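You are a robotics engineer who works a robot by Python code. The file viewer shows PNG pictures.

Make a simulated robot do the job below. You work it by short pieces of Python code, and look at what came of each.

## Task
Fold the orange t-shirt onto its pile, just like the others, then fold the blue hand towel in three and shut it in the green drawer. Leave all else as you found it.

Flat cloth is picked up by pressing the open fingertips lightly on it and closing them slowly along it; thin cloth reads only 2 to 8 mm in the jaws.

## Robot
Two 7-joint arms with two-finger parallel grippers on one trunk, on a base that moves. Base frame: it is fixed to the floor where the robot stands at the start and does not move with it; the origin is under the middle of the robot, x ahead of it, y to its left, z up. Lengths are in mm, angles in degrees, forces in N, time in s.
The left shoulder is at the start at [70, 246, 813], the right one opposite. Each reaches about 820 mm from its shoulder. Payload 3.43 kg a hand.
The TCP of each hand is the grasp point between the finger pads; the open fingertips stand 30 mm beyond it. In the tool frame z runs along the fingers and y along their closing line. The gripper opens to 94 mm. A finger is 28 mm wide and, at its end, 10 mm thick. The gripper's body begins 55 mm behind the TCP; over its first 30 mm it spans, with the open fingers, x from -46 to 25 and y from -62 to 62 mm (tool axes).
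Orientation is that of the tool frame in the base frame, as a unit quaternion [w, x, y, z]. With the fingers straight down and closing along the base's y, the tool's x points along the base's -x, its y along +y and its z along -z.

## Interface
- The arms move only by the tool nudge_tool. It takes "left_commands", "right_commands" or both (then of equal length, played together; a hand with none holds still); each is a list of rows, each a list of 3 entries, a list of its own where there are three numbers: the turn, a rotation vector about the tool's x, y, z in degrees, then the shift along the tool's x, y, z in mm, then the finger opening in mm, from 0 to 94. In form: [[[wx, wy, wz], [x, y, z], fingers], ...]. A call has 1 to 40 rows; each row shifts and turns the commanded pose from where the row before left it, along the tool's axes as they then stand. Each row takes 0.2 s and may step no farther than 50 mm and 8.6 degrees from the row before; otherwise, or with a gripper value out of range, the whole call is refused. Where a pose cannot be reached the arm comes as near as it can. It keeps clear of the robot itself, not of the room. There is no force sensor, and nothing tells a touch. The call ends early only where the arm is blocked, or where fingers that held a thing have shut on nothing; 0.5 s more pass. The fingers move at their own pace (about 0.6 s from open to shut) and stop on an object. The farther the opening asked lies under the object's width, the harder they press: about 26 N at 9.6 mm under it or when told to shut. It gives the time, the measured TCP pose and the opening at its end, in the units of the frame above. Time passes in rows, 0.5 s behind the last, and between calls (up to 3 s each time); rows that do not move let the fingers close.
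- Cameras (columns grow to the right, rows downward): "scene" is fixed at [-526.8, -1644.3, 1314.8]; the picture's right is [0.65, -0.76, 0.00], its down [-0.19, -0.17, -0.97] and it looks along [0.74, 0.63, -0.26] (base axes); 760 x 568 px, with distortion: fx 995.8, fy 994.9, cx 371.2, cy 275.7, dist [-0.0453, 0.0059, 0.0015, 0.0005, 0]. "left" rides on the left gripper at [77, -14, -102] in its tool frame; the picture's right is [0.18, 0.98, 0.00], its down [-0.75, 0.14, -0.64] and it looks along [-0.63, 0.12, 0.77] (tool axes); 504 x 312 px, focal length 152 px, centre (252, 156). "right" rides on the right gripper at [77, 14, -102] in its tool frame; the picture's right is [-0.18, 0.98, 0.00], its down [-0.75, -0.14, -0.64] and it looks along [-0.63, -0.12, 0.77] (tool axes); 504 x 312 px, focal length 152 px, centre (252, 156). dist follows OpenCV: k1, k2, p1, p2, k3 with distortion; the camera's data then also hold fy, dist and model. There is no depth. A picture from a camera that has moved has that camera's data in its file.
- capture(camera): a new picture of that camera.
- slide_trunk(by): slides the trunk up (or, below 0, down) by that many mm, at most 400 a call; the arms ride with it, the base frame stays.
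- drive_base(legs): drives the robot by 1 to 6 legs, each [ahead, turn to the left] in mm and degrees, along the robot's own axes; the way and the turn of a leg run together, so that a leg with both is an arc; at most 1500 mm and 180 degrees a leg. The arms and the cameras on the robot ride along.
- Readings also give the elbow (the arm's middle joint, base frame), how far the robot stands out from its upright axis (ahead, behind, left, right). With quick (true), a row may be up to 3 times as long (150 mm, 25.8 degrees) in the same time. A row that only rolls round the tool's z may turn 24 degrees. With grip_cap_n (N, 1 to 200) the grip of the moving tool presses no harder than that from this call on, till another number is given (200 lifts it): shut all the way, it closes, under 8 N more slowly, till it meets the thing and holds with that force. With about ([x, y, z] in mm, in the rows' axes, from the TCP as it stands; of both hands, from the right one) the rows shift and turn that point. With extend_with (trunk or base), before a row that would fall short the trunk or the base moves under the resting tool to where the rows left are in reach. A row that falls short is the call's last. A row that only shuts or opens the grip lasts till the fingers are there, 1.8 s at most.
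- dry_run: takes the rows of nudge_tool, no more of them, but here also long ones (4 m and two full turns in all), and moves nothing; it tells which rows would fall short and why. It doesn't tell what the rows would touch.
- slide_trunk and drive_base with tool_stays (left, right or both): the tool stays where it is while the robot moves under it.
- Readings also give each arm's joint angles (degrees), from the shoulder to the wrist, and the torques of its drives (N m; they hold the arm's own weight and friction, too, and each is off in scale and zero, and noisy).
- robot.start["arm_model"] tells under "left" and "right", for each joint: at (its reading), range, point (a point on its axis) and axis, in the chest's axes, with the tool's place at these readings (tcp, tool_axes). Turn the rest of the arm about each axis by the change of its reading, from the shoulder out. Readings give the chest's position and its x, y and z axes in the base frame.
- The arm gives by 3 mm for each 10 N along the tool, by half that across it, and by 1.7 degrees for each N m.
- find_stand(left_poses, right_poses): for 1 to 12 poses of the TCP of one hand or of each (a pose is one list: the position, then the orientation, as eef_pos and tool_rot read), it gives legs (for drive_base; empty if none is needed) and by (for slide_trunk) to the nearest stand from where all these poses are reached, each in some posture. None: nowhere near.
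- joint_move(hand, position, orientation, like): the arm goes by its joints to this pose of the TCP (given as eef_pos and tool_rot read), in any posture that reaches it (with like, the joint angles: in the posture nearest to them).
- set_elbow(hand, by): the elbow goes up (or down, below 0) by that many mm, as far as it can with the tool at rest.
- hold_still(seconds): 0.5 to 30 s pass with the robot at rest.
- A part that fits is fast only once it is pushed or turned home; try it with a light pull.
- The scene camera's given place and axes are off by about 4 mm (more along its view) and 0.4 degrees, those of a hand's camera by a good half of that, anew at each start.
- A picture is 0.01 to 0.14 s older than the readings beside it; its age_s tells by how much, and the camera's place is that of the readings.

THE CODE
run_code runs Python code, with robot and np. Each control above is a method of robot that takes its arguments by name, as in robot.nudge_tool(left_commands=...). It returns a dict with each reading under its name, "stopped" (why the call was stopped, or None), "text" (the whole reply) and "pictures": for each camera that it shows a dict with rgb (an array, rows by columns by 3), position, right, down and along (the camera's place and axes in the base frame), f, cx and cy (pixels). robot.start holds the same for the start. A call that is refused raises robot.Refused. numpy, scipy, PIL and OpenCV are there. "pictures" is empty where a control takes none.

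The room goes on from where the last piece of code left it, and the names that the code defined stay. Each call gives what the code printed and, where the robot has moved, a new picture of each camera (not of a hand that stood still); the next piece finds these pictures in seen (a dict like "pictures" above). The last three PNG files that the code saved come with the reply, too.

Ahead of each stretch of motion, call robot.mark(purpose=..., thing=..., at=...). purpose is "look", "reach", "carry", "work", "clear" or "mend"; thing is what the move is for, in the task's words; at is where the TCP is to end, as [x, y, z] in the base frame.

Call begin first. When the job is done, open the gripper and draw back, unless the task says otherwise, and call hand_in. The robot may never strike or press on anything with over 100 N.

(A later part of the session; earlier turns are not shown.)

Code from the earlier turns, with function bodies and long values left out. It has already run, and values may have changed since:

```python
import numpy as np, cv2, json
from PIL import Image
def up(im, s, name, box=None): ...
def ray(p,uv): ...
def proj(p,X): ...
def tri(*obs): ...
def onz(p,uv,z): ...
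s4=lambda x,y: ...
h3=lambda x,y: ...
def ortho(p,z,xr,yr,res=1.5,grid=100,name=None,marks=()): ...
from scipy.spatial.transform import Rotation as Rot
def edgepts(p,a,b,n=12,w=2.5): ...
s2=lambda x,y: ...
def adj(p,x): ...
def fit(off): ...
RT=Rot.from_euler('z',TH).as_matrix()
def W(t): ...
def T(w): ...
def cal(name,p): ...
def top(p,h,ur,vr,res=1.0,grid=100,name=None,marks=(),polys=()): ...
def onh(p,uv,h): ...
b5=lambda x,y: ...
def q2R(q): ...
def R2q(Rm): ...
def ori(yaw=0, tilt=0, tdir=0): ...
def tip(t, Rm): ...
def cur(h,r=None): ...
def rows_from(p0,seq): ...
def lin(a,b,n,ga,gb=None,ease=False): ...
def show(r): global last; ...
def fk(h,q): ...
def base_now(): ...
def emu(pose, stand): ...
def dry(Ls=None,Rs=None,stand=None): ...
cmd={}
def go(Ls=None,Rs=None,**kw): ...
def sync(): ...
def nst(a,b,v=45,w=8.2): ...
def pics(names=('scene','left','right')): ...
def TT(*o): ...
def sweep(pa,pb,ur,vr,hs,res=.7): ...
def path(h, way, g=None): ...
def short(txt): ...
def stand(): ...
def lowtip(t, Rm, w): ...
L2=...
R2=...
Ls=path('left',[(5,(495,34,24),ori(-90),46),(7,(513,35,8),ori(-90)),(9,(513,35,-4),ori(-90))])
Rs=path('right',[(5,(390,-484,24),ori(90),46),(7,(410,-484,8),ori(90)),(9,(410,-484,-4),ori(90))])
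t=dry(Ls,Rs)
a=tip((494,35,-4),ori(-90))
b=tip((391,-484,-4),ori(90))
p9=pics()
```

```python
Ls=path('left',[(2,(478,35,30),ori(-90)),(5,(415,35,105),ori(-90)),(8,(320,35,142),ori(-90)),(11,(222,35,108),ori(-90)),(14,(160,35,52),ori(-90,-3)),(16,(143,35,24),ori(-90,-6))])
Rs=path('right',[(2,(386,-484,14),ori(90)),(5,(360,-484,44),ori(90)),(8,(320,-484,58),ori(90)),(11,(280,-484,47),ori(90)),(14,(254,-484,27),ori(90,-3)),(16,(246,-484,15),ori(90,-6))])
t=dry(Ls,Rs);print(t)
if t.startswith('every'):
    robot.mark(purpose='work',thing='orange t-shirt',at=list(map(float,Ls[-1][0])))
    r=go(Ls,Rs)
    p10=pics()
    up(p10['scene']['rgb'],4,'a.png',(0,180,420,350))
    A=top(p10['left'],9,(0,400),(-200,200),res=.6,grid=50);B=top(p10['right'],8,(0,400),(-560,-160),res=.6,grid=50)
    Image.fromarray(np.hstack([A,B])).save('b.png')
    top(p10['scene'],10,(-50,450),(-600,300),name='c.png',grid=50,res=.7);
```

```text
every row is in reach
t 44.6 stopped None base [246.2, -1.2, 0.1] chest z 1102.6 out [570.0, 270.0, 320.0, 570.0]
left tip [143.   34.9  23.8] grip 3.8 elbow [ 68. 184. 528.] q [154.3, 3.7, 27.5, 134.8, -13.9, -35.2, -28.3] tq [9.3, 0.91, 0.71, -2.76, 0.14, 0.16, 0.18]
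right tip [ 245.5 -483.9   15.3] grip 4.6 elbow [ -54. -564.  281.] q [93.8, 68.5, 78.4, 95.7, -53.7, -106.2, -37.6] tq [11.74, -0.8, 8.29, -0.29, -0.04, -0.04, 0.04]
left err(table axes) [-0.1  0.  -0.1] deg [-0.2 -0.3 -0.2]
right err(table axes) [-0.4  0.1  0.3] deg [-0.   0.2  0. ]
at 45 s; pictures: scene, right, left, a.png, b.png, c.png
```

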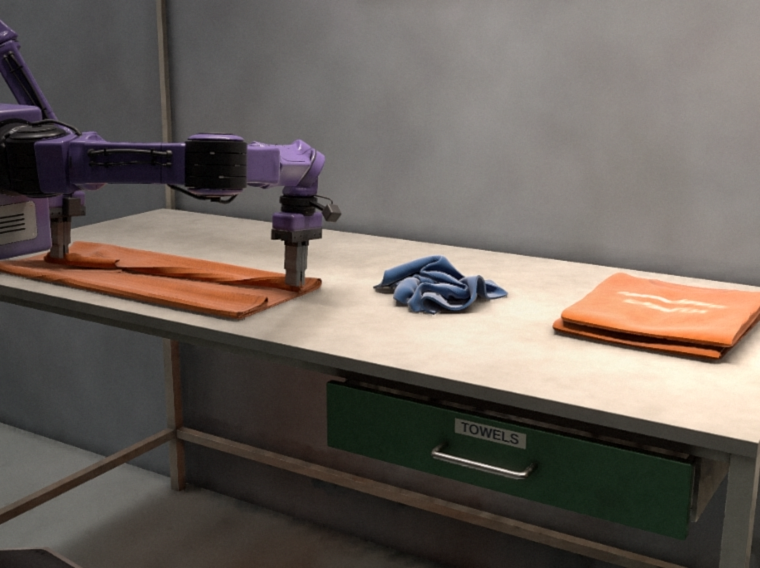

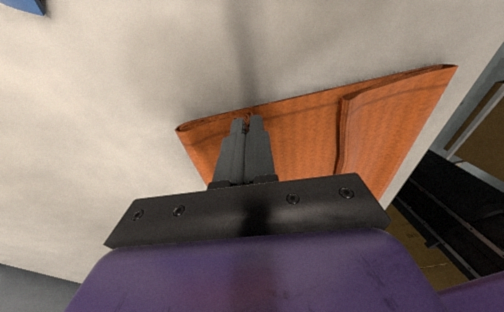

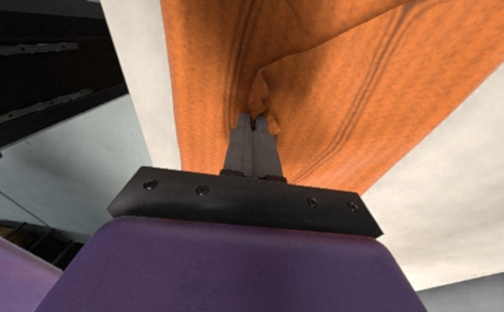

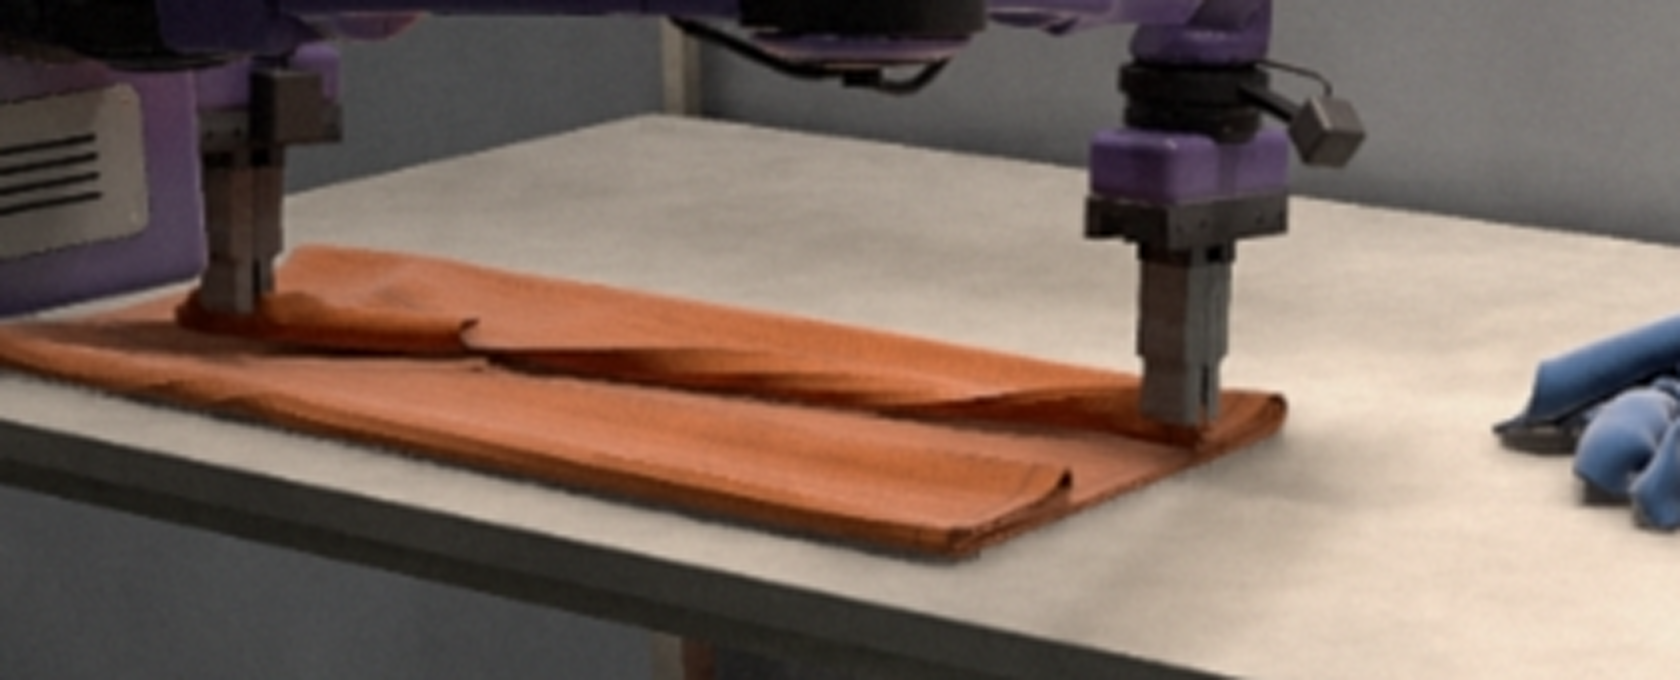

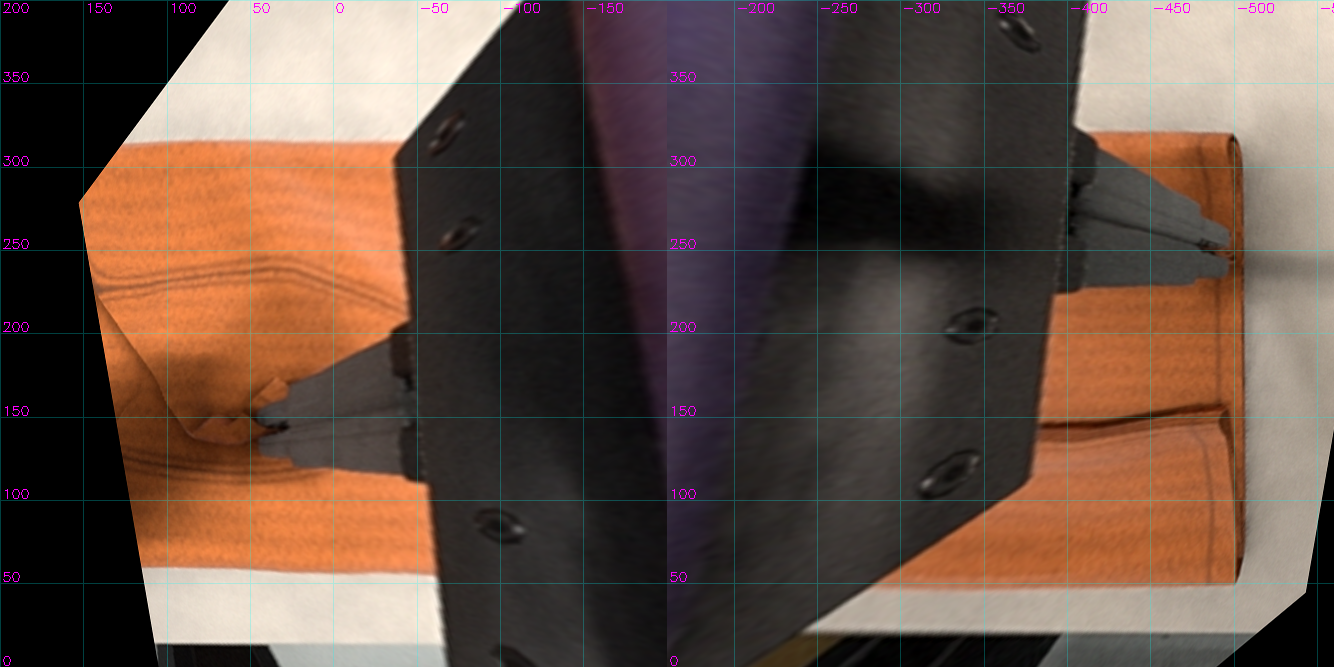

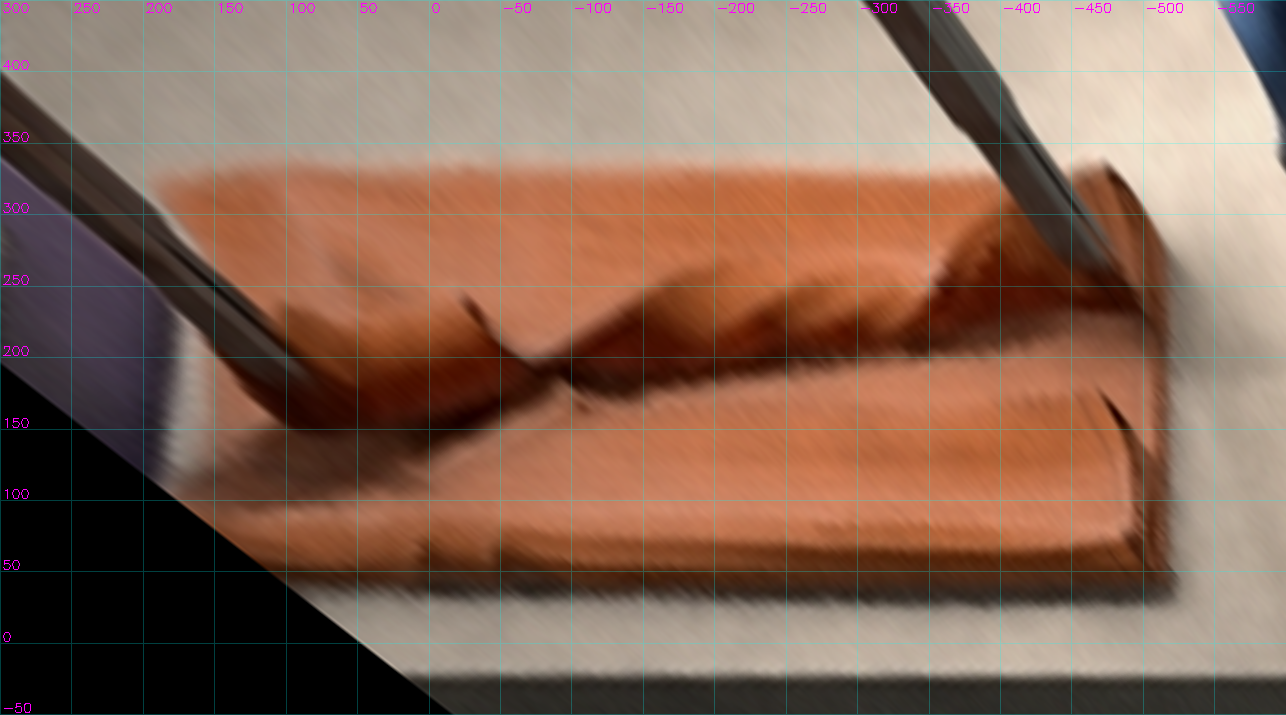

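```python
def lw(k,t,yaw,tl,w,td=0):
    Rm=ori(yaw,tl,td);return (k,lowtip(t,Rm,w),Rm,w)
Ls=path('left',[(1,(145,35,24),ori(-90,-8),25),lw(3,(178,30,19),-90,-16,55),lw(6,(125,26,16),-90,-27,55),lw(9,(68,26,16),-90,-35,55),lw(11,(60,26,60),-90,-33,55)])
Rs=path('right',[(1,(247,-484,16),ori(90,-8),25),lw(3,(278,-484,11),90,-16,55),lw(6,(238,-484,8),90,-27,55),lw(9,(192,-484,7),90,-32,55),lw(11,(185,-484,55),90,-28,55)])
t=dry(Ls,Rs);print(t)
if t.startswith('every'):
    robot.mark(purpose='work',thing='orange t-shirt',at=list(map(float,Ls[-1][0])))
    r=go(Ls,Rs)
    p11=pics()
    up(p11['scene']['rgb'],4,'a.png',(0,180,420,350))
    A=top(p11['left'],9,(0,400),(-200,200),res=.6,grid=50);B=top(p11['right'],8,(0,400),(-560,-160),res=.6,grid=50)
    Image.fromarray(np.hstack([A,B])).save('b.png')
    top(p11['scene'],10,(-50,450),(-600,300),name='c.png',grid=50,res=.7);
```

```text
every row is in reach
t 47.6 stopped None base [246.2, -1.2, 0.1] chest z 1103.1 out [550.0, 270.0, 380.0, 580.0]
left tip [28.9 26.6 80.5] grip 54.8 elbow [ 85. 242. 514.] q [150.9, 16.5, 35.9, 136.9, 7.7, -63.0, -23.4] tq [9.6, 0.73, 2.52, -2.91, 0.52, -0.01, 0.23]
right tip [ 151.7 -483.8   72. ] grip 55.1 elbow [ -69. -567.  304.] q [107.3, 70.9, 67.6, 99.9, -21.2, -141.1, -14.6] tq [11.76, -3.79, 8.01, -1.14, 0.22, -0.18, 0.07]
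left err(table axes) [0.5 0.6 0. ] deg [-0.   0.2 -0.1]
right err(table axes) [-0.2  0.3 -0.6] deg [ 0.  -0.   0.2]
at 48 s; pictures: scene, right, left, a.png, b.png, c.png
```

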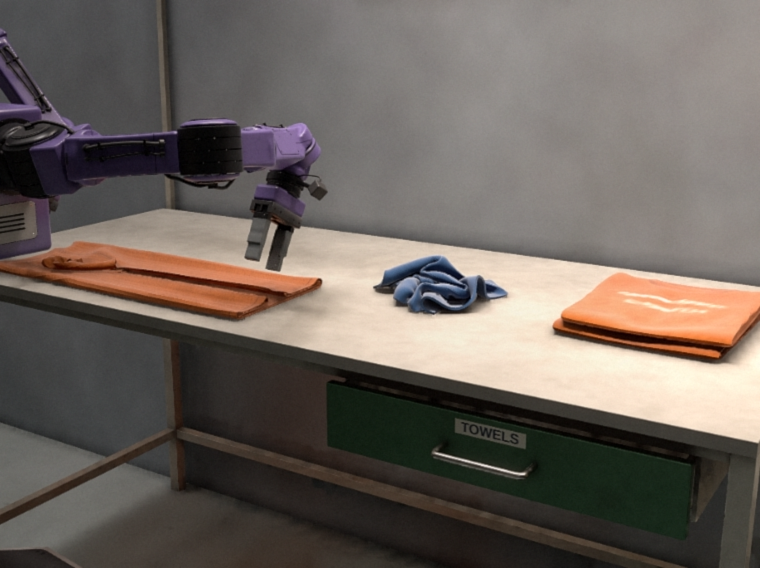

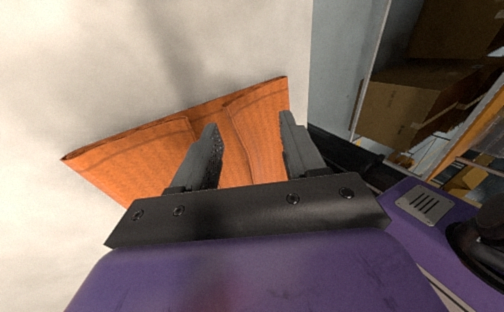

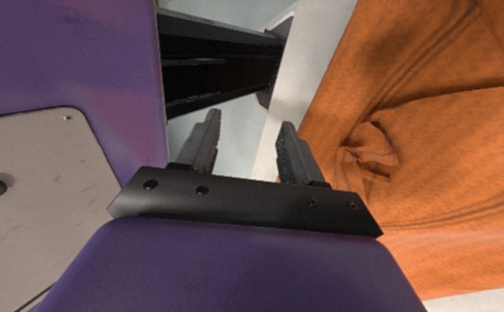

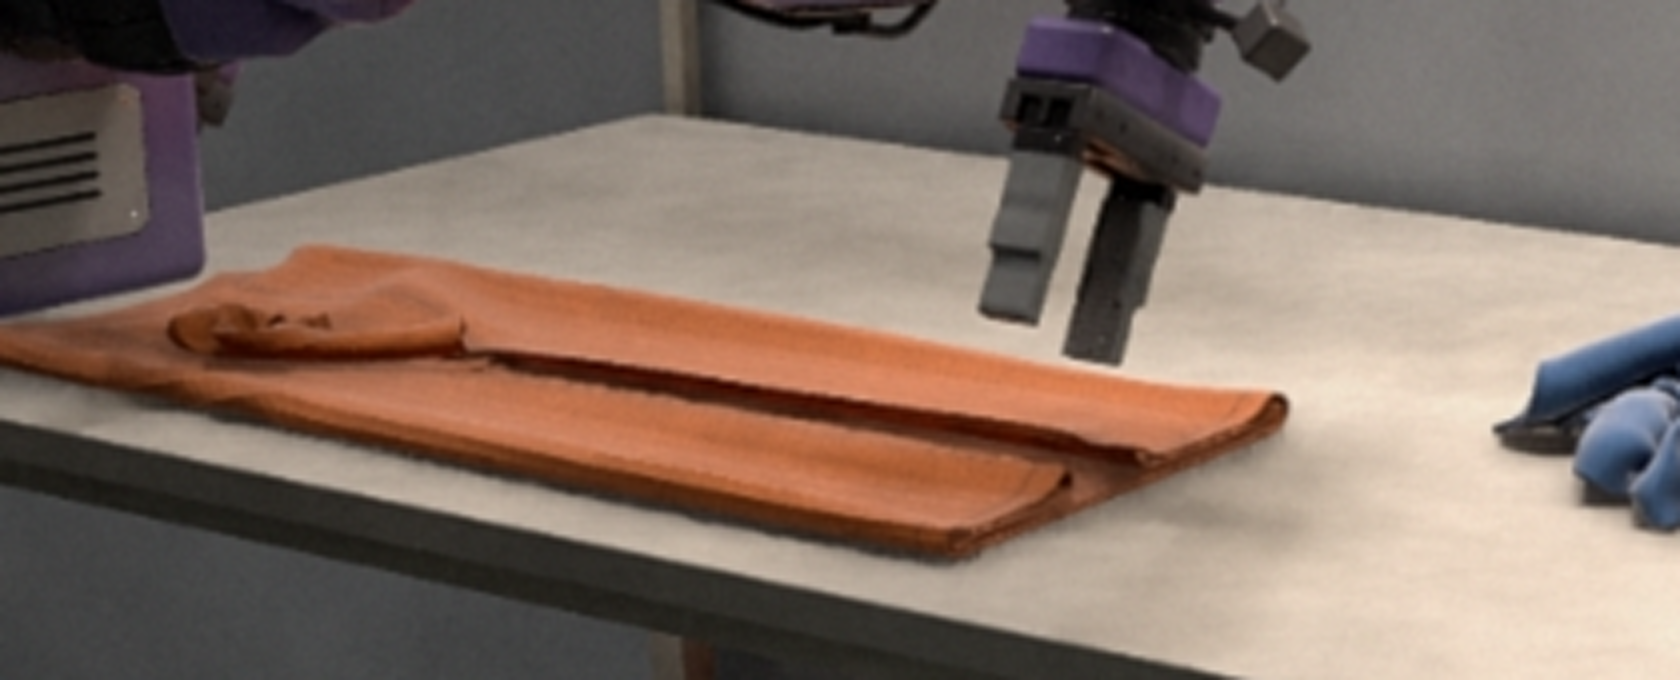

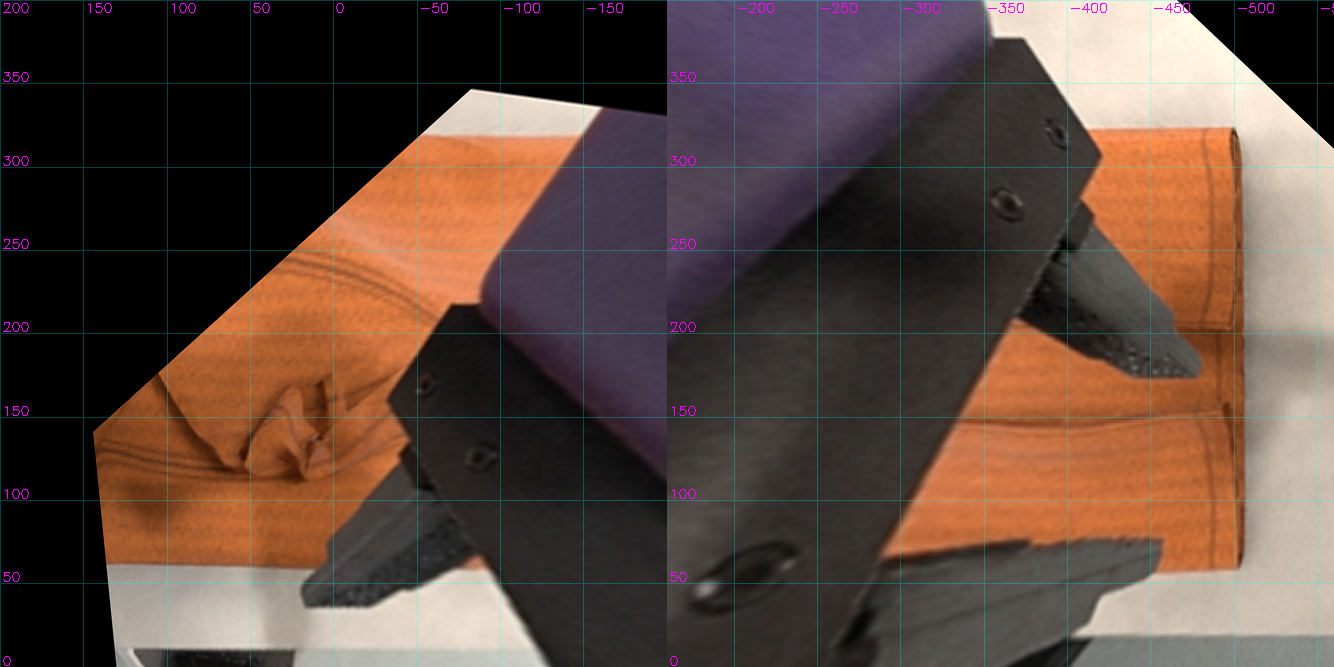

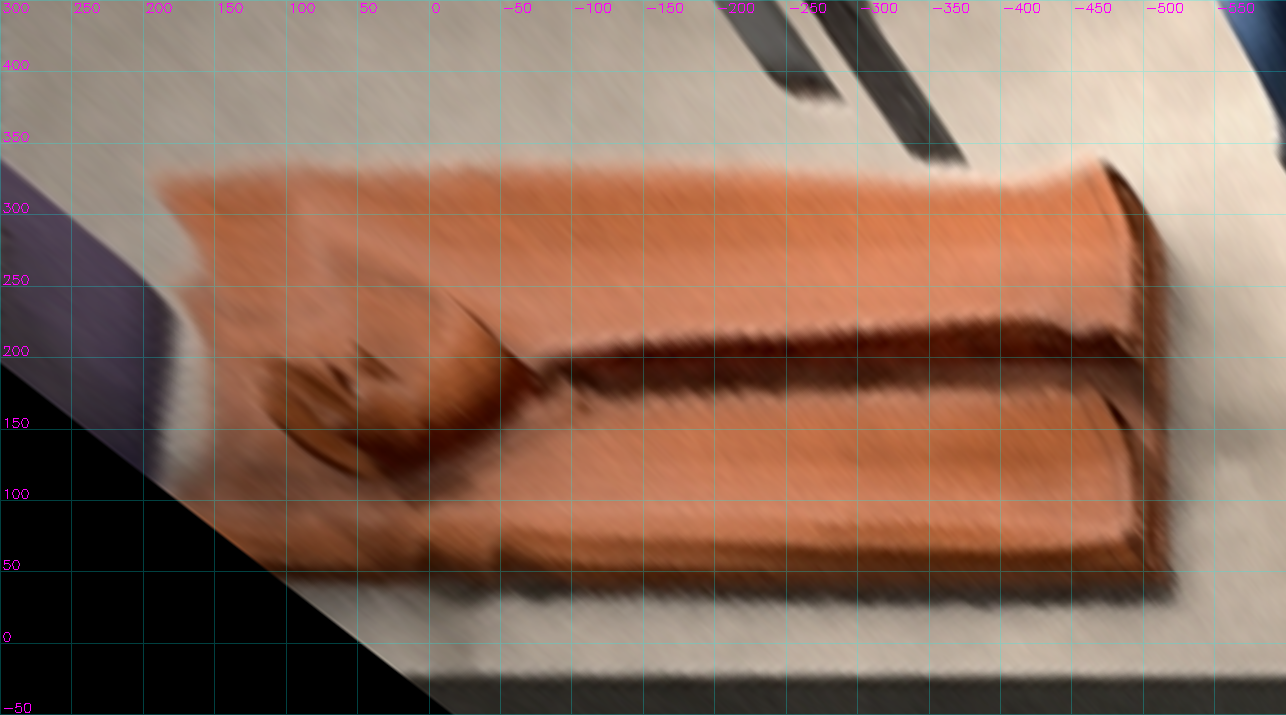

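```python
up(p11['left']['rgb'],7,'a.png',(300,60,480,220))
up(p11['scene']['rgb'],12,'b.png',(20,230,150,290))
top(p11['left'],20,(50,280),(-80,150),res=.25,grid=25,name='c.png');
```

```text
at 48 s; pictures: a.png, b.png, c.png
```

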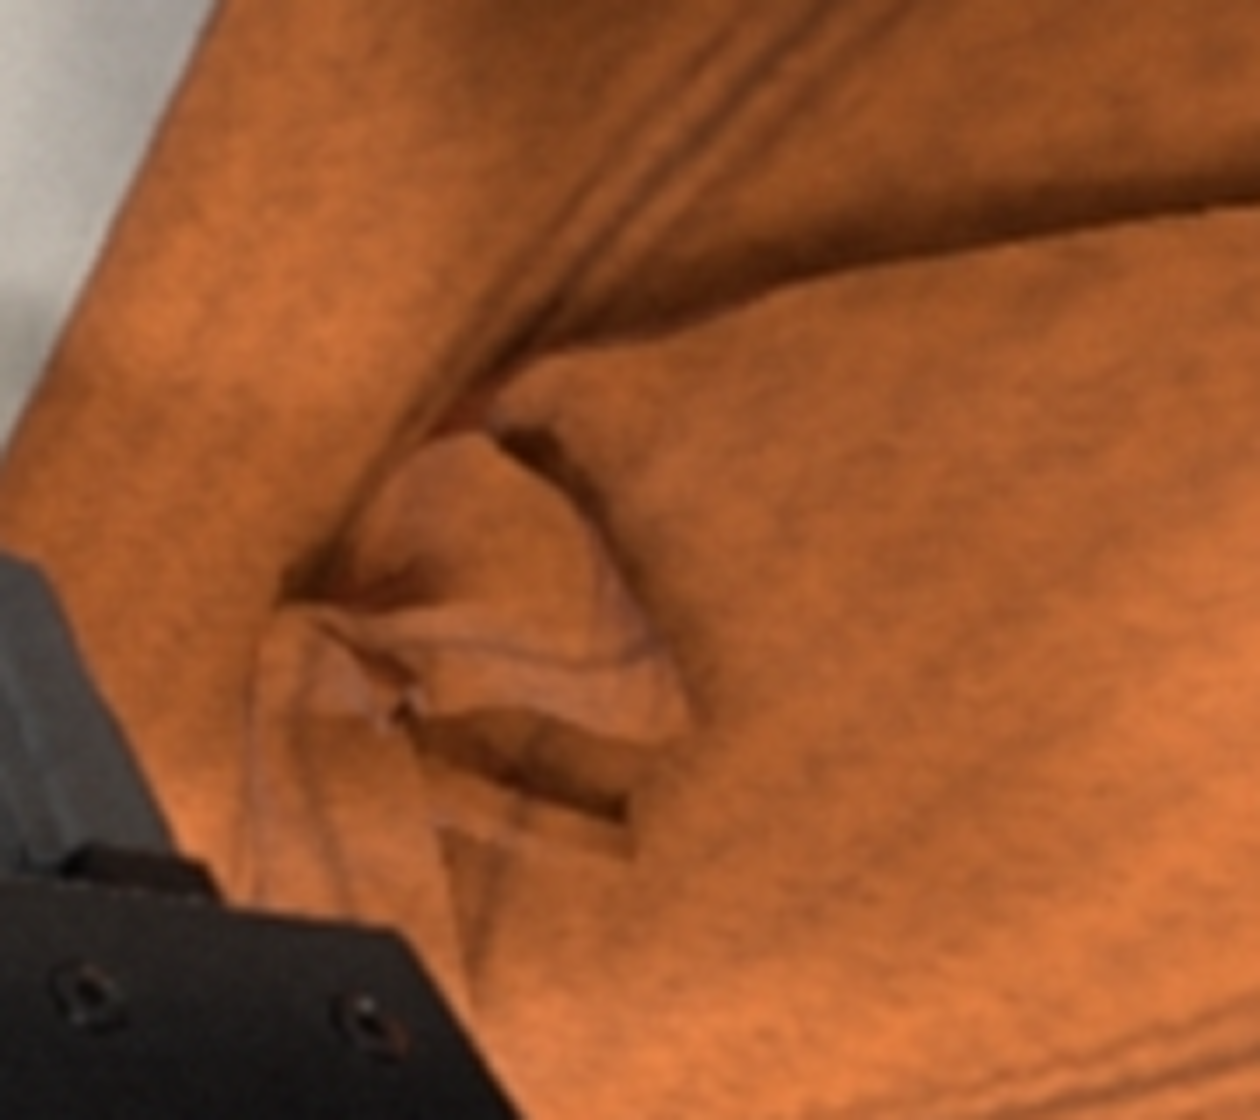

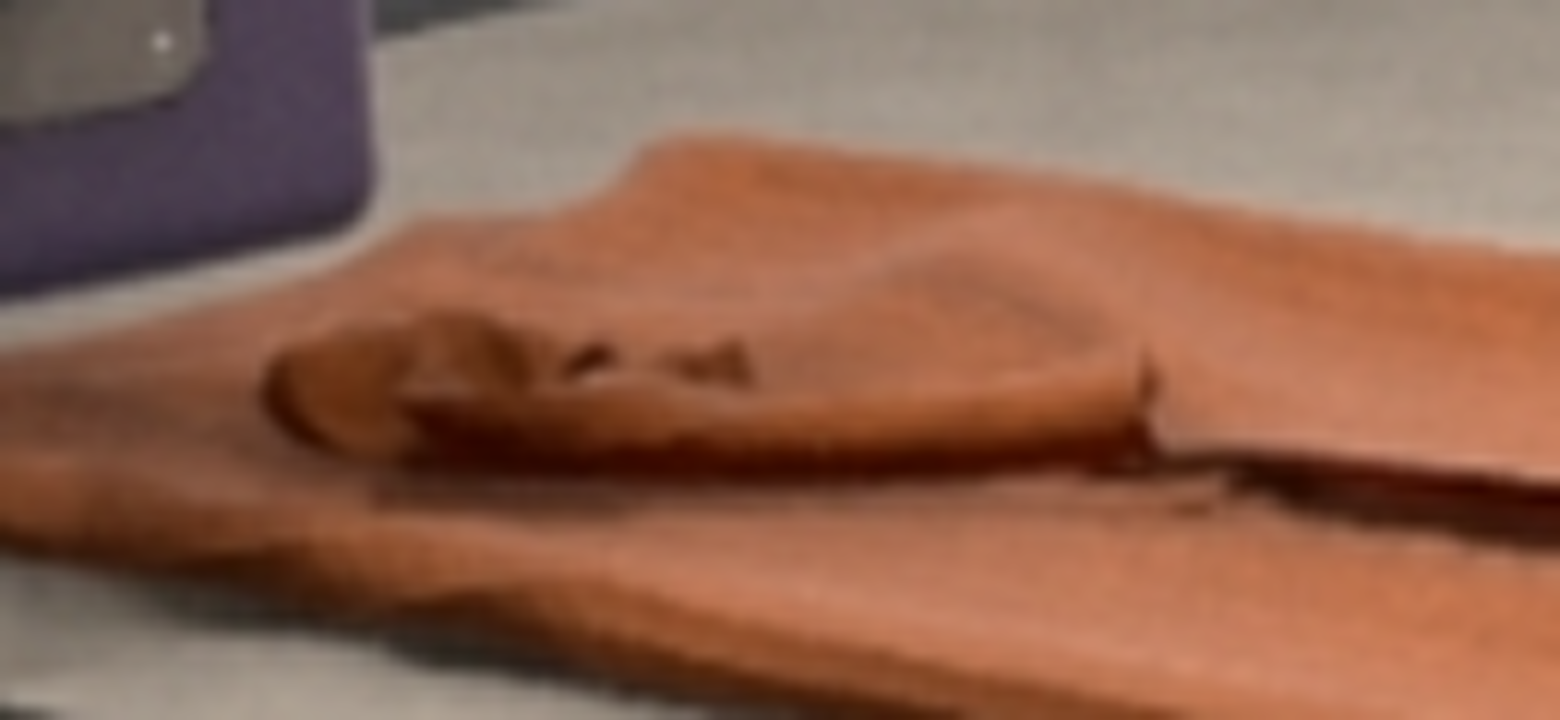

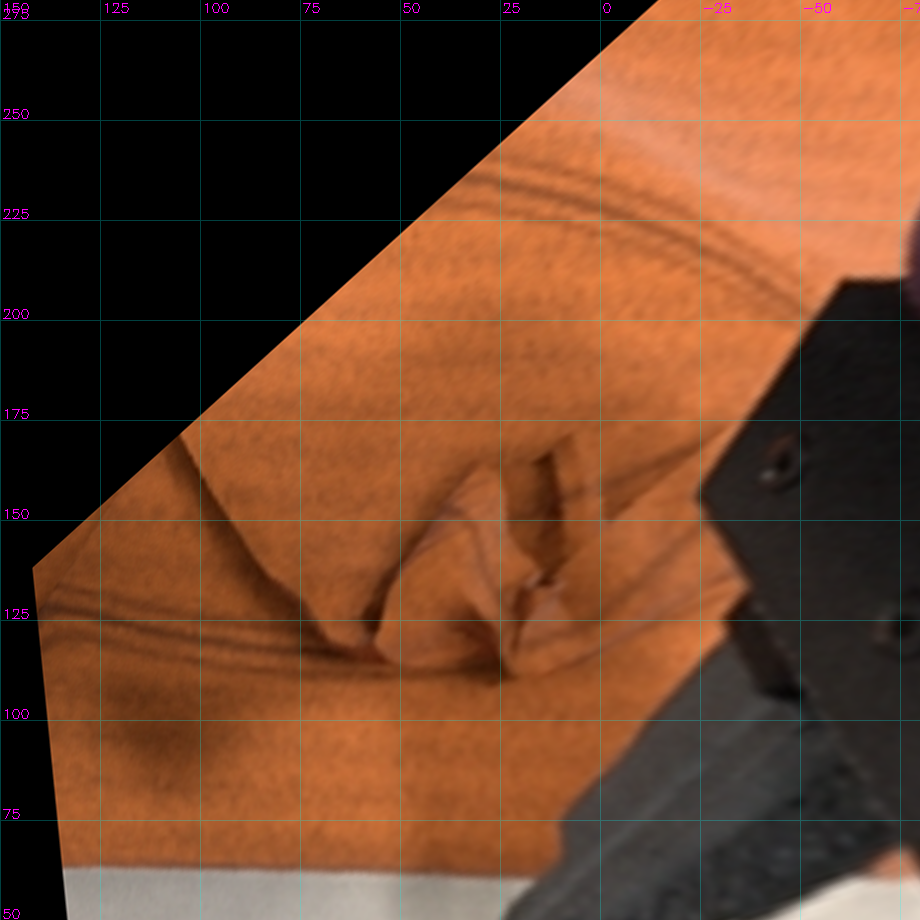

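```python
su,sv,sh,sz=stand()
UL,UR=280,95
def pair(pts,tl=0):
    return [tip((UL,v,h),ori(-180,tl,90)) for v,h in pts],[tip((UR,v,h),ori(0,tl,90)) for v,h in pts]
for hd in(-42,-47,-52):
    Ls,Rs=pair([(-300,60),(-469,40),(-469,-2),(-441,-2),(-400,90),(-300,185),(-200,220),(-156,220),(-110,215)])
    Ls=[tip((200,-100,80),ori(-135))]+Ls;Rs=[tip((150,-400,80),ori(45))]+Rs
    print(hd,short(dry(Ls,Rs,(su,sv,hd,sz))))
for hd in(-5,0,5,10):
    Ls,Rs=pair([(-100,220),(-156,220),(-200,220),(-100,215),(0,170),(90,80),(128,25),(160,20),(230,15),(230,50)])
    Ls=[tip((250,-50,200),ori(-135))]+Ls;Rs=[tip((150,-300,200),ori(45))]+Rs
    print(hd,short(dry(Ls,Rs,(su,sv,hd,sz))))
```

```text
-42 {}
-47 {'l': ([1], 'joint 1, 4 at its end (1 is ')}
-52 {'l': ([1], 'joint 4 at its end (1 is at ')}
-5 {'r': ([10, 11], 'joint 2 at its end (1 is at ')}
0 {'r': ([10, 11], 'the arm would meet the robot')}
5 {'l': ([4], "the arm can't take that pose"), 'r': ([10, 11], 'joint 2 at its end (1 is at ')}
10 {'l': ([3, 4, 5], 'joint 2 at its end (1 is at '), 'r': ([4], 'joint 4 at its end (1 is at ')}
at 48 s; pictures: scene
```

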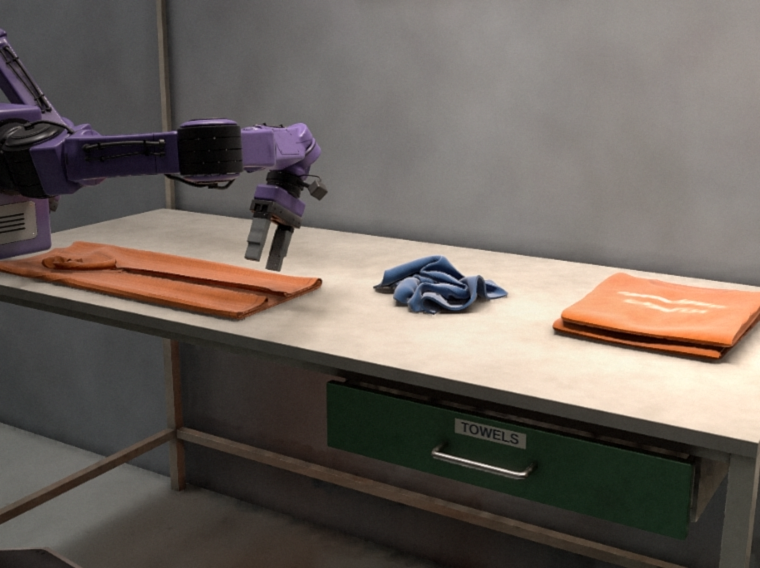

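```python
a=tip((UL,-469,30),ori(-180));b=tip((UR,-469,30),ori(0))
robot.mark(purpose='reach',thing='orange t-shirt',at=list(map(float,a[0])))
r=robot.drive_base(legs=[[0,-35]],tool_stays='right');show(r);sync();print(stand())
Ls=path('left',[(5,(190,-200,75),ori(-140,-15),58),(13,(UL,-469,32),ori(-180),58)])
Rs=path('right',[(5,(110,-480,60),ori(55,-17),58),(13,(UR,-469,32),ori(0),58)])
t=dry(Ls,Rs);print(t)
print([round(np.degrees(Rot.from_matrix(x[1].T@y[1]).magnitude()),1) for S_ in(Ls,Rs) for x,y in zip(S_[:-1],S_[1:])])
```

```text
t 53.4 stopped None base [247.9, -0.4, -34.6] chest z 1102.2 out [680.0, 270.0, 380.0, 310.0]
left tip [  25.9 -105.8   80. ] grip 54.8 elbow [194.  39. 513.] q [150.8, 16.3, 36.1, 136.7, 7.8, -63.2, -23.3] tq [9.04, 0.53, 2.42, -3.25, 0.45, -0.02, 0.18]
right tip [ 155.1 -481.3   72.4] grip 55.1 elbow [ -74. -447.  297.] q [95.3, 2.1, 75.1, 45.2, -18.2, -145.6, -33.2] tq [18.08, -0.11, 5.28, -2.27, 0.03, -0.3, 0.0]
(np.float64(-182.7), np.float64(-36.1), np.float64(-42.9), 1102.2)
every row is in reach
[np.float64(5.7), np.float64(5.7), np.float64(5.7), np.float64(5.7), np.float64(5.3), np.float64(5.3), np.float64(5.3), np.float64(5.3), np.float64(5.3), np.float64(5.3), np.float64(5.3), np.float64(5.3), np.float64(7.4), np.float64(7.4), np.float64(7.4), np.float64(7.4), np.float64(7.2), np.float64(7.2), np.float64(7.2), np.float64(7.2), np.float64(7.2), np.float64(7.2), np.float64(7.2), np.float64(7.2)]
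at 53 s; pictures: scene, right, left
```

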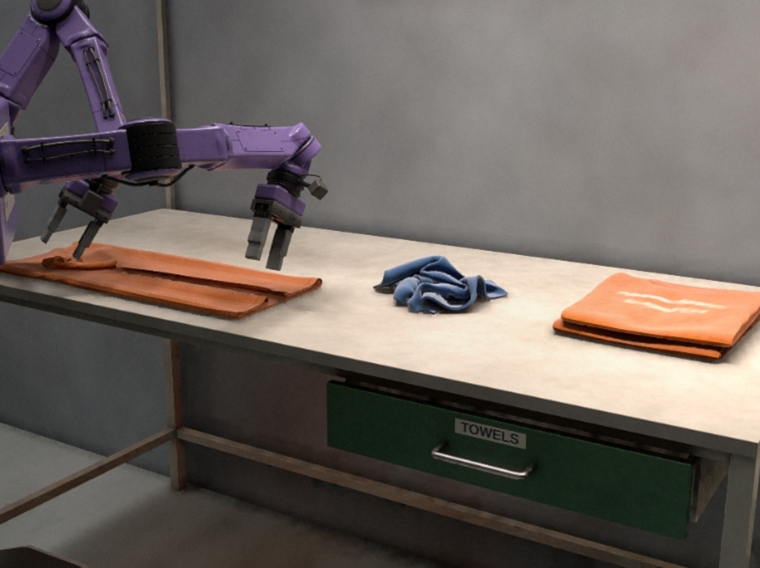

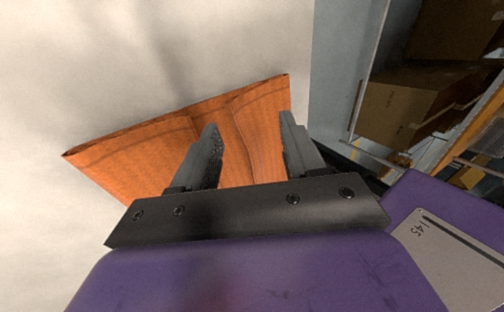

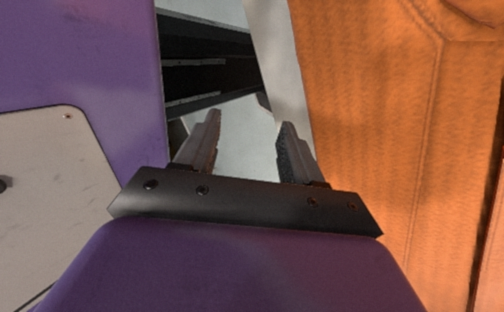

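```python
Ls=path('left',[(6,(190,-215,72),ori(-145,-15),58),(14,(UL,-469,32),ori(-180),58)])
Rs=path('right',[(6,(110,-480,58),ori(51,-16),58),(14,(UR,-469,32),ori(0),58)])
r=go(Ls,Rs)
p12=pics()
A=top(p12['left'],6,(0,400),(-600,-250),res=.5,grid=50);B=top(p12['right'],6,(0,400),(-600,-250),res=.5,grid=50)
Image.fromarray(np.hstack([A,B])).save('a.png')
```

```text
t 56.8 stopped None base [247.9, -0.4, -34.6] chest z 1102.5 out [700.0, 270.0, 310.0, 470.0]
left tip [ 280.1 -468.5   32.4] grip 57.8 elbow [ 175. -154.  302.] q [99.4, -14.5, 41.8, 27.7, -12.2, -93.0, -77.3] tq [19.44, -0.34, 1.53, -5.64, 0.02, 0.3, 0.12]
right tip [  95.1 -468.7   32.5] grip 58.1 elbow [-222. -538.  338.] q [106.5, 36.5, 66.2, 100.7, -53.2, -88.3, 43.4] tq [15.09, 0.02, 7.96, -1.7, -0.09, 0.11, 0.07]
left err(table axes) [0.1 0.4 0.4] deg [ 0.2 -0.  -0. ]
right err(table axes) [0.  0.3 0.5] deg [-0.  -0.1 -0. ]
at 57 s; pictures: scene, right, left, a.png
```

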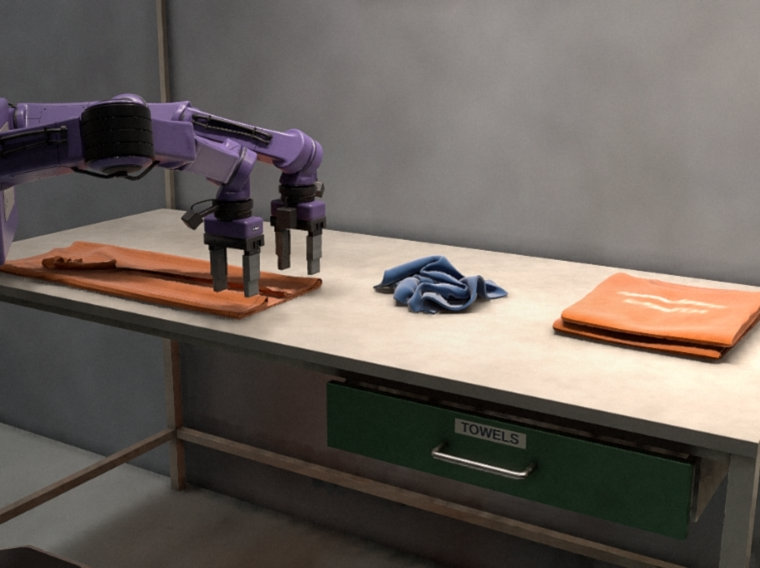

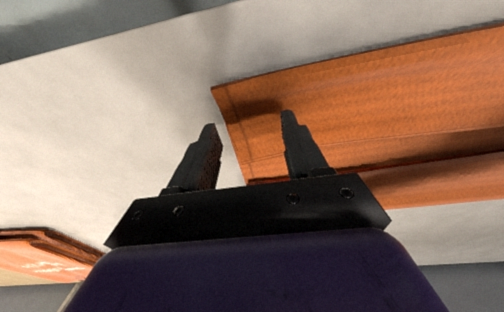

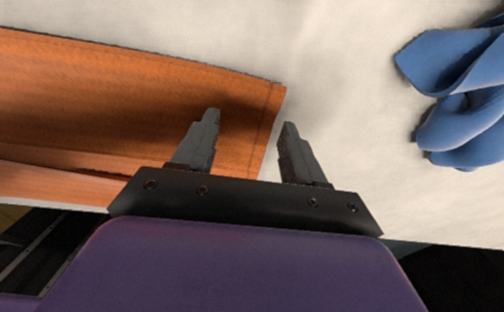

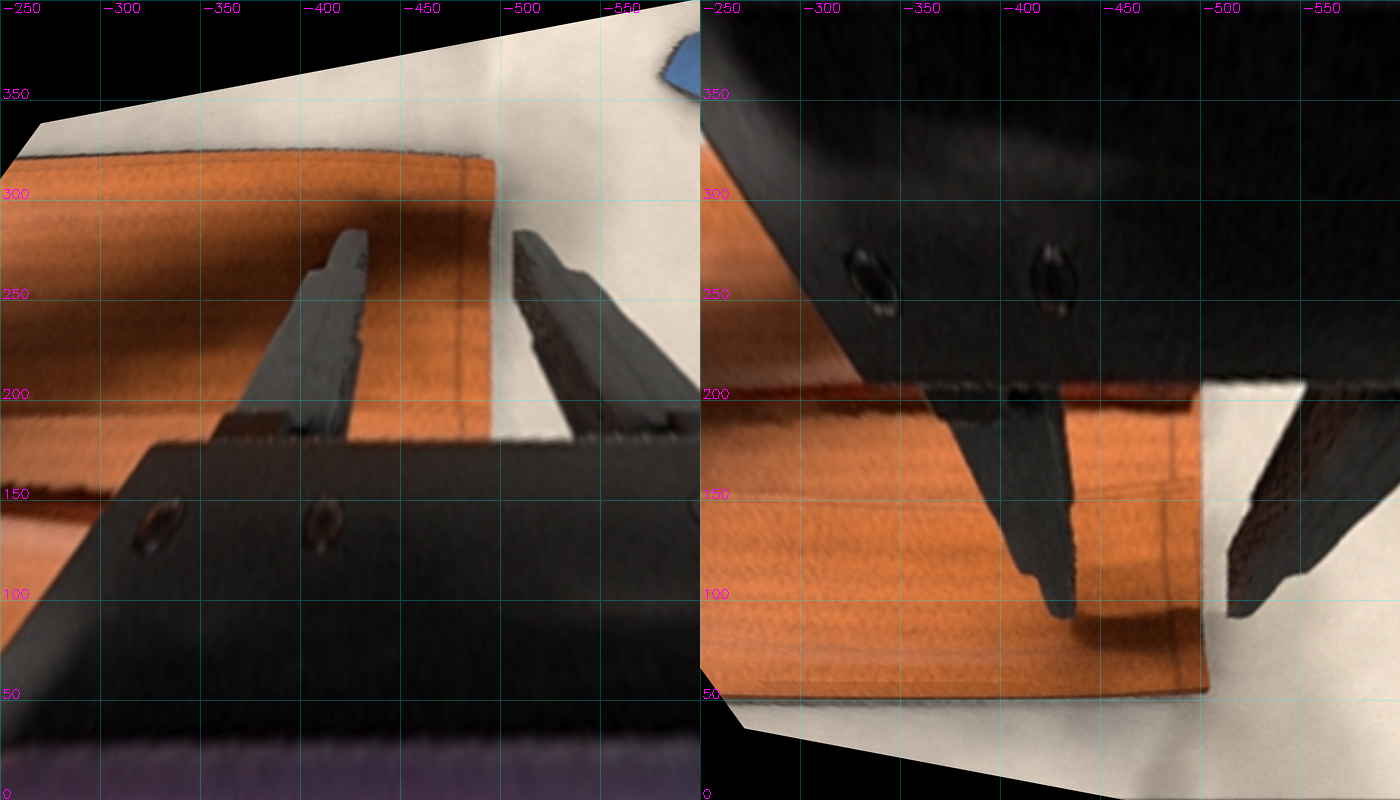

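```python
Ls=path('left',[(2,(UL,-464,10),ori(-180)),(4,(UL,-464,-3),ori(-180))])
Rs=path('right',[(2,(UR,-469,10),ori(0)),(4,(UR,-469,-3),ori(0))])
robot.mark(purpose='reach',thing='orange t-shirt',at=list(map(float,Ls[-1][0])))
r=go(Ls,Rs)
ok=all(1.2<(cur(h)[0]-cmd[h][0])[2]<6 for h in('left','right'))
if ok:
    a=tip((UL,-440,-3),ori(-180));b=tip((UR,-445,-3),ori(0))
    robot.mark(purpose='work',thing='orange t-shirt',at=list(map(float,a[0])))
    r=go(lin(cmd['left'],a,8,58,0)+lin(a,a,1,0),lin(cmd['right'],b,8,58,0)+lin(b,b,1,0))
p13=pics()
def tipview(pp,name='a.png'):
    Image.fromarray(np.hstack([cv2.resize(pp[c]['rgb'][60:190,180:330].copy(),None,fx=5,fy=5,interpolation=cv2.INTER_CUBIC) for c in('left','right')])).save(name)
tipview(p13);up(p13['scene']['rgb'],8,'b.png',(180,230,350,330))
```

```text
t 58.3 stopped None base [247.9, -0.4, -34.6] chest z 1102.7 out [700.0, 270.0, 310.0, 470.0]
left tip [ 279.7 -464.3    1. ] grip 58.1 elbow [ 179. -153.  292.] q [97.5, -13.8, 40.1, 30.2, -14.4, -87.4, -78.9] tq [14.89, -0.76, 0.91, -3.81, 0.02, 0.19, 0.16]
right tip [  94.7 -468.9    0.3] grip 58.1 elbow [-216. -539.  325.] q [103.6, 35.5, 64.2, 99.8, -57.6, -83.9, 42.1] tq [12.18, -1.55, 5.65, -0.87, 0.24, 0.21, 0.07]
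left err(table axes) [-0.4 -0.2  4. ] deg [-0.2 -0.2  0.1]
right err(table axes) [-0.4  0.2  3.3] deg [-0.1 -0.2 -0. ]
t 60.5 stopped None base [247.9, -0.4, -34.6] chest z 1101.9 out [680.0, 270.0, 310.0, 460.0]
left tip [ 278.7 -441.7    1. ] grip 7.0 elbow [ 201. -133.  330.] q [105.0, -7.7, 39.2, 47.1, -16.9, -78.9, -78.3] tq [14.97, 1.29, 1.19, -3.94, -0.12, -0.3, 0.15]
right tip [  95.  -445.6    0.2] grip 7.3 elbow [-210. -537.  326.] q [103.7, 34.2, 64.8, 102.4, -58.0, -83.9, 46.1] tq [11.87, -1.62, 5.75, 0.0, 0.39, 0.37, 0.04]
left err(table axes) [-1.4 -1.5  4. ] deg [-0.4 -0.1  0.1]
right err(table axes) [-0.  -0.6  3.2] deg [-0.  -0.1 -0. ]
at 61 s; pictures: scene, right, left, a.png, b.png
```

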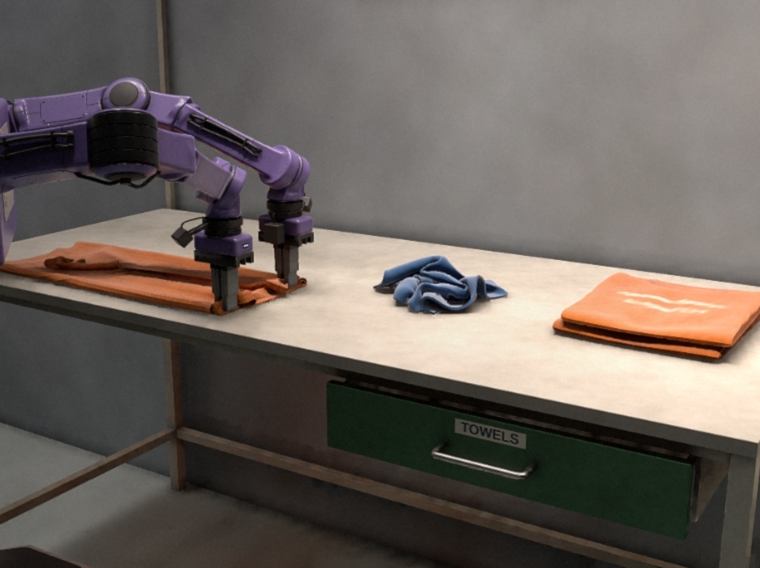

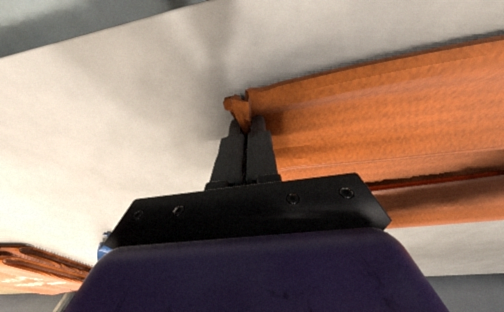

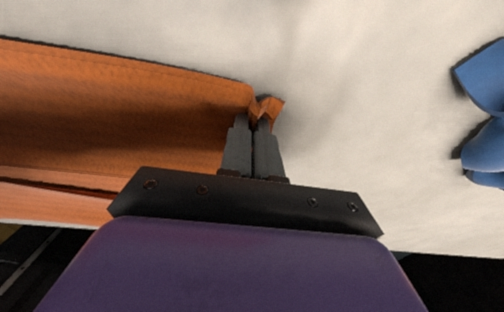

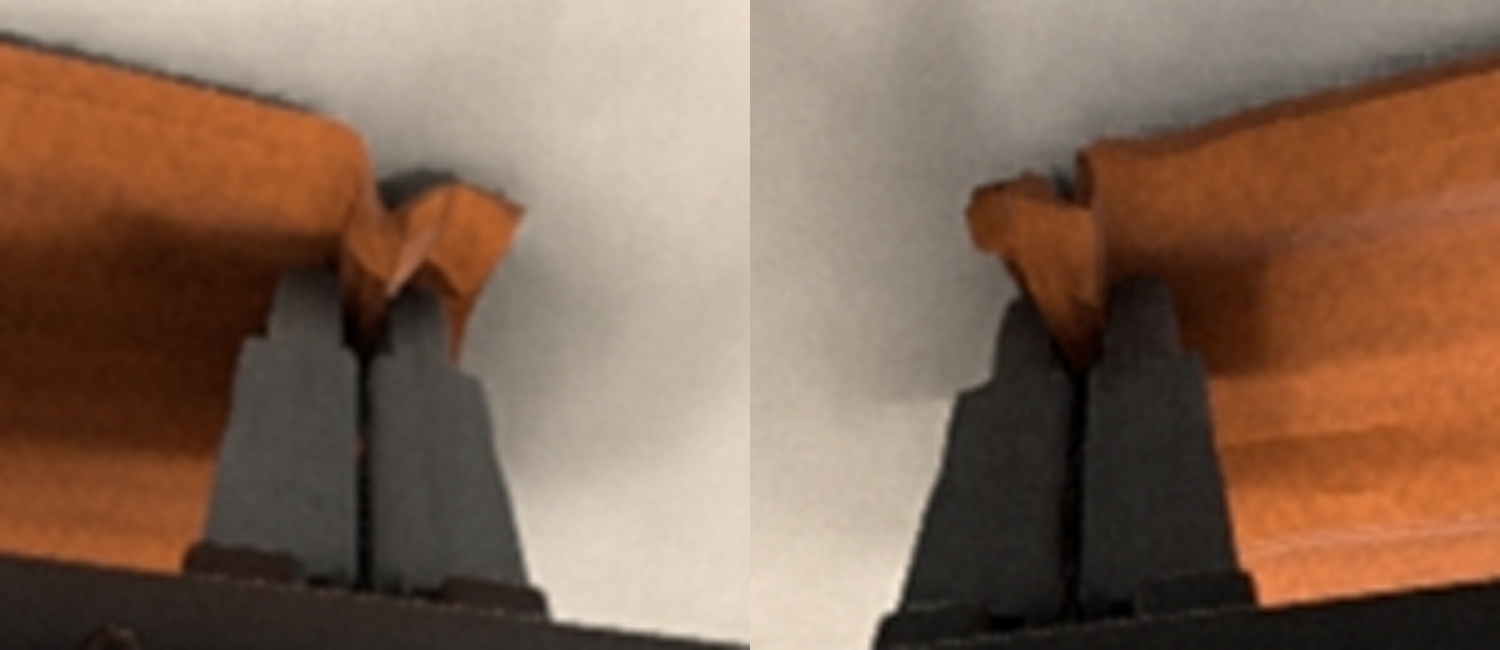

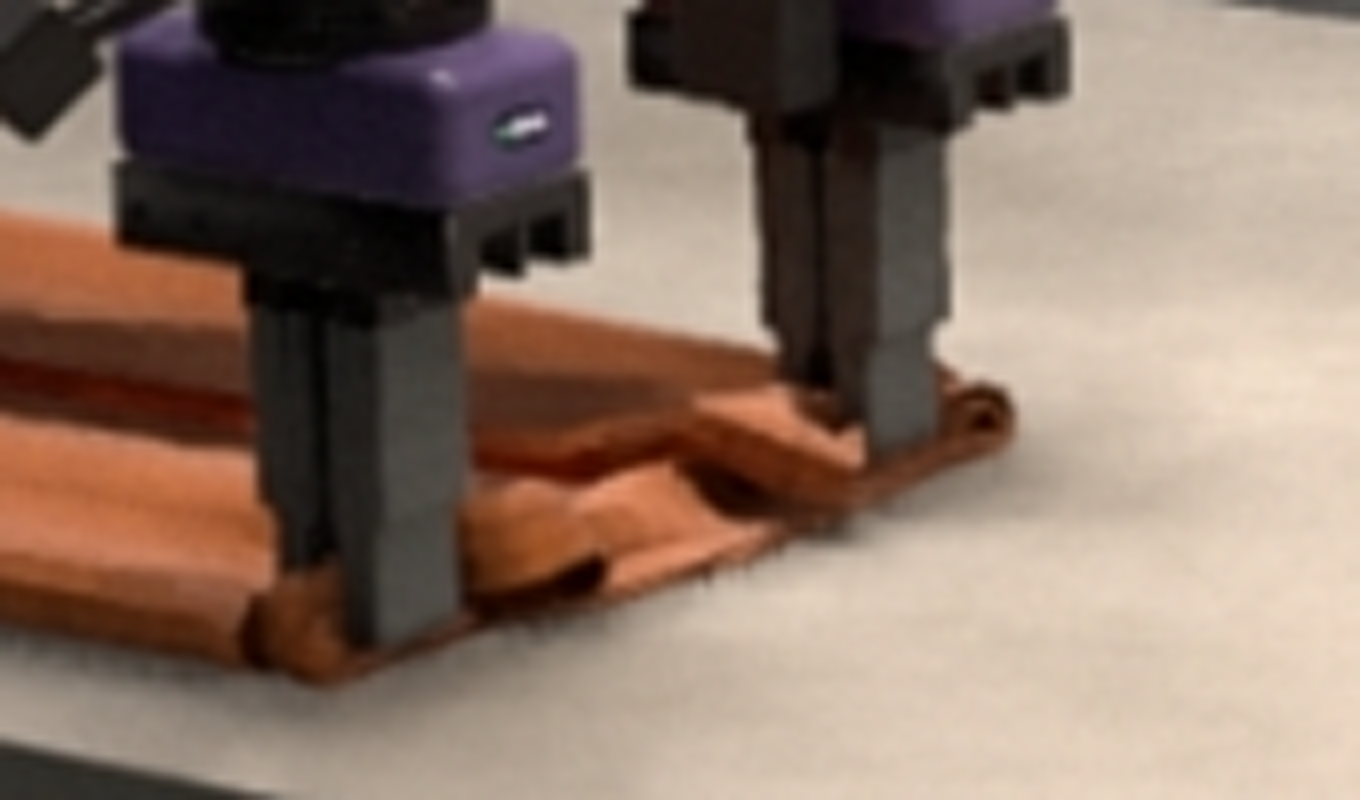

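```python
def ppath(way,dvL=0,dvR=0):
    Ls=path('left',[(w[0],(UL,w[1]+dvL,w[2]),ori(-180,w[3],90))+tuple(w[4:]) for w in way])
    Rs=path('right',[(w[0],(UR,w[1]+dvR,w[2]),ori(0,w[3],90))+tuple(w[4:]) for w in way])
    return Ls,Rs
Ls,Rs=ppath([(2,-430,30,0),(6,-365,135,0),(10,-262,212,0),(14,-150,238,0),(16,-112,232,0)],2,-2)
t=dry(Ls,Rs);print(t)
if t.startswith('every'):
    robot.mark(purpose='work',thing='orange t-shirt',at=list(map(float,Ls[-1][0])))
    r=go(Ls,Rs)
    p14=pics();up(p14['scene']['rgb'],4,'a.png',(0,130,330,330))
    su,sv,sh,sz=stand()
    for hd in(-30,-15,0,6):
        print(hd,short(dry([cmd['left']],[cmd['right']],(su,sv,hd,sz))))
```

```text
every row is in reach
t 65.3 stopped None base [247.9, -0.4, -34.6] chest z 1102.5 out [460.0, 270.0, 560.0, 310.0]
left tip [ 279.1 -111.3  231.6] grip 6.8 elbow [246. 223. 434.] q [162.5, 57.8, 40.2, 119.8, -18.8, -109.5, -56.2] tq [9.01, -7.35, 6.03, -4.6, 0.1, 0.11, 0.24]
right tip [  94.5 -114.7  232.2] grip 7.3 elbow [-128. -363.  492.] q [138.1, -2.6, 86.1, 98.0, -13.8, -95.1, 80.5] tq [7.99, 7.67, 5.89, -5.91, -0.01, 0.14, 0.03]
left err(table axes) [-0.9 -1.3 -0.4] deg [ 0.  0. -0.]
right err(table axes) [-0.6 -0.7  0.2] deg [ 0.1 -0.1 -0. ]
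-30 {}
-15 {}
0 {}
6 {}
at 66 s; pictures: scene, right, left, a.png
```

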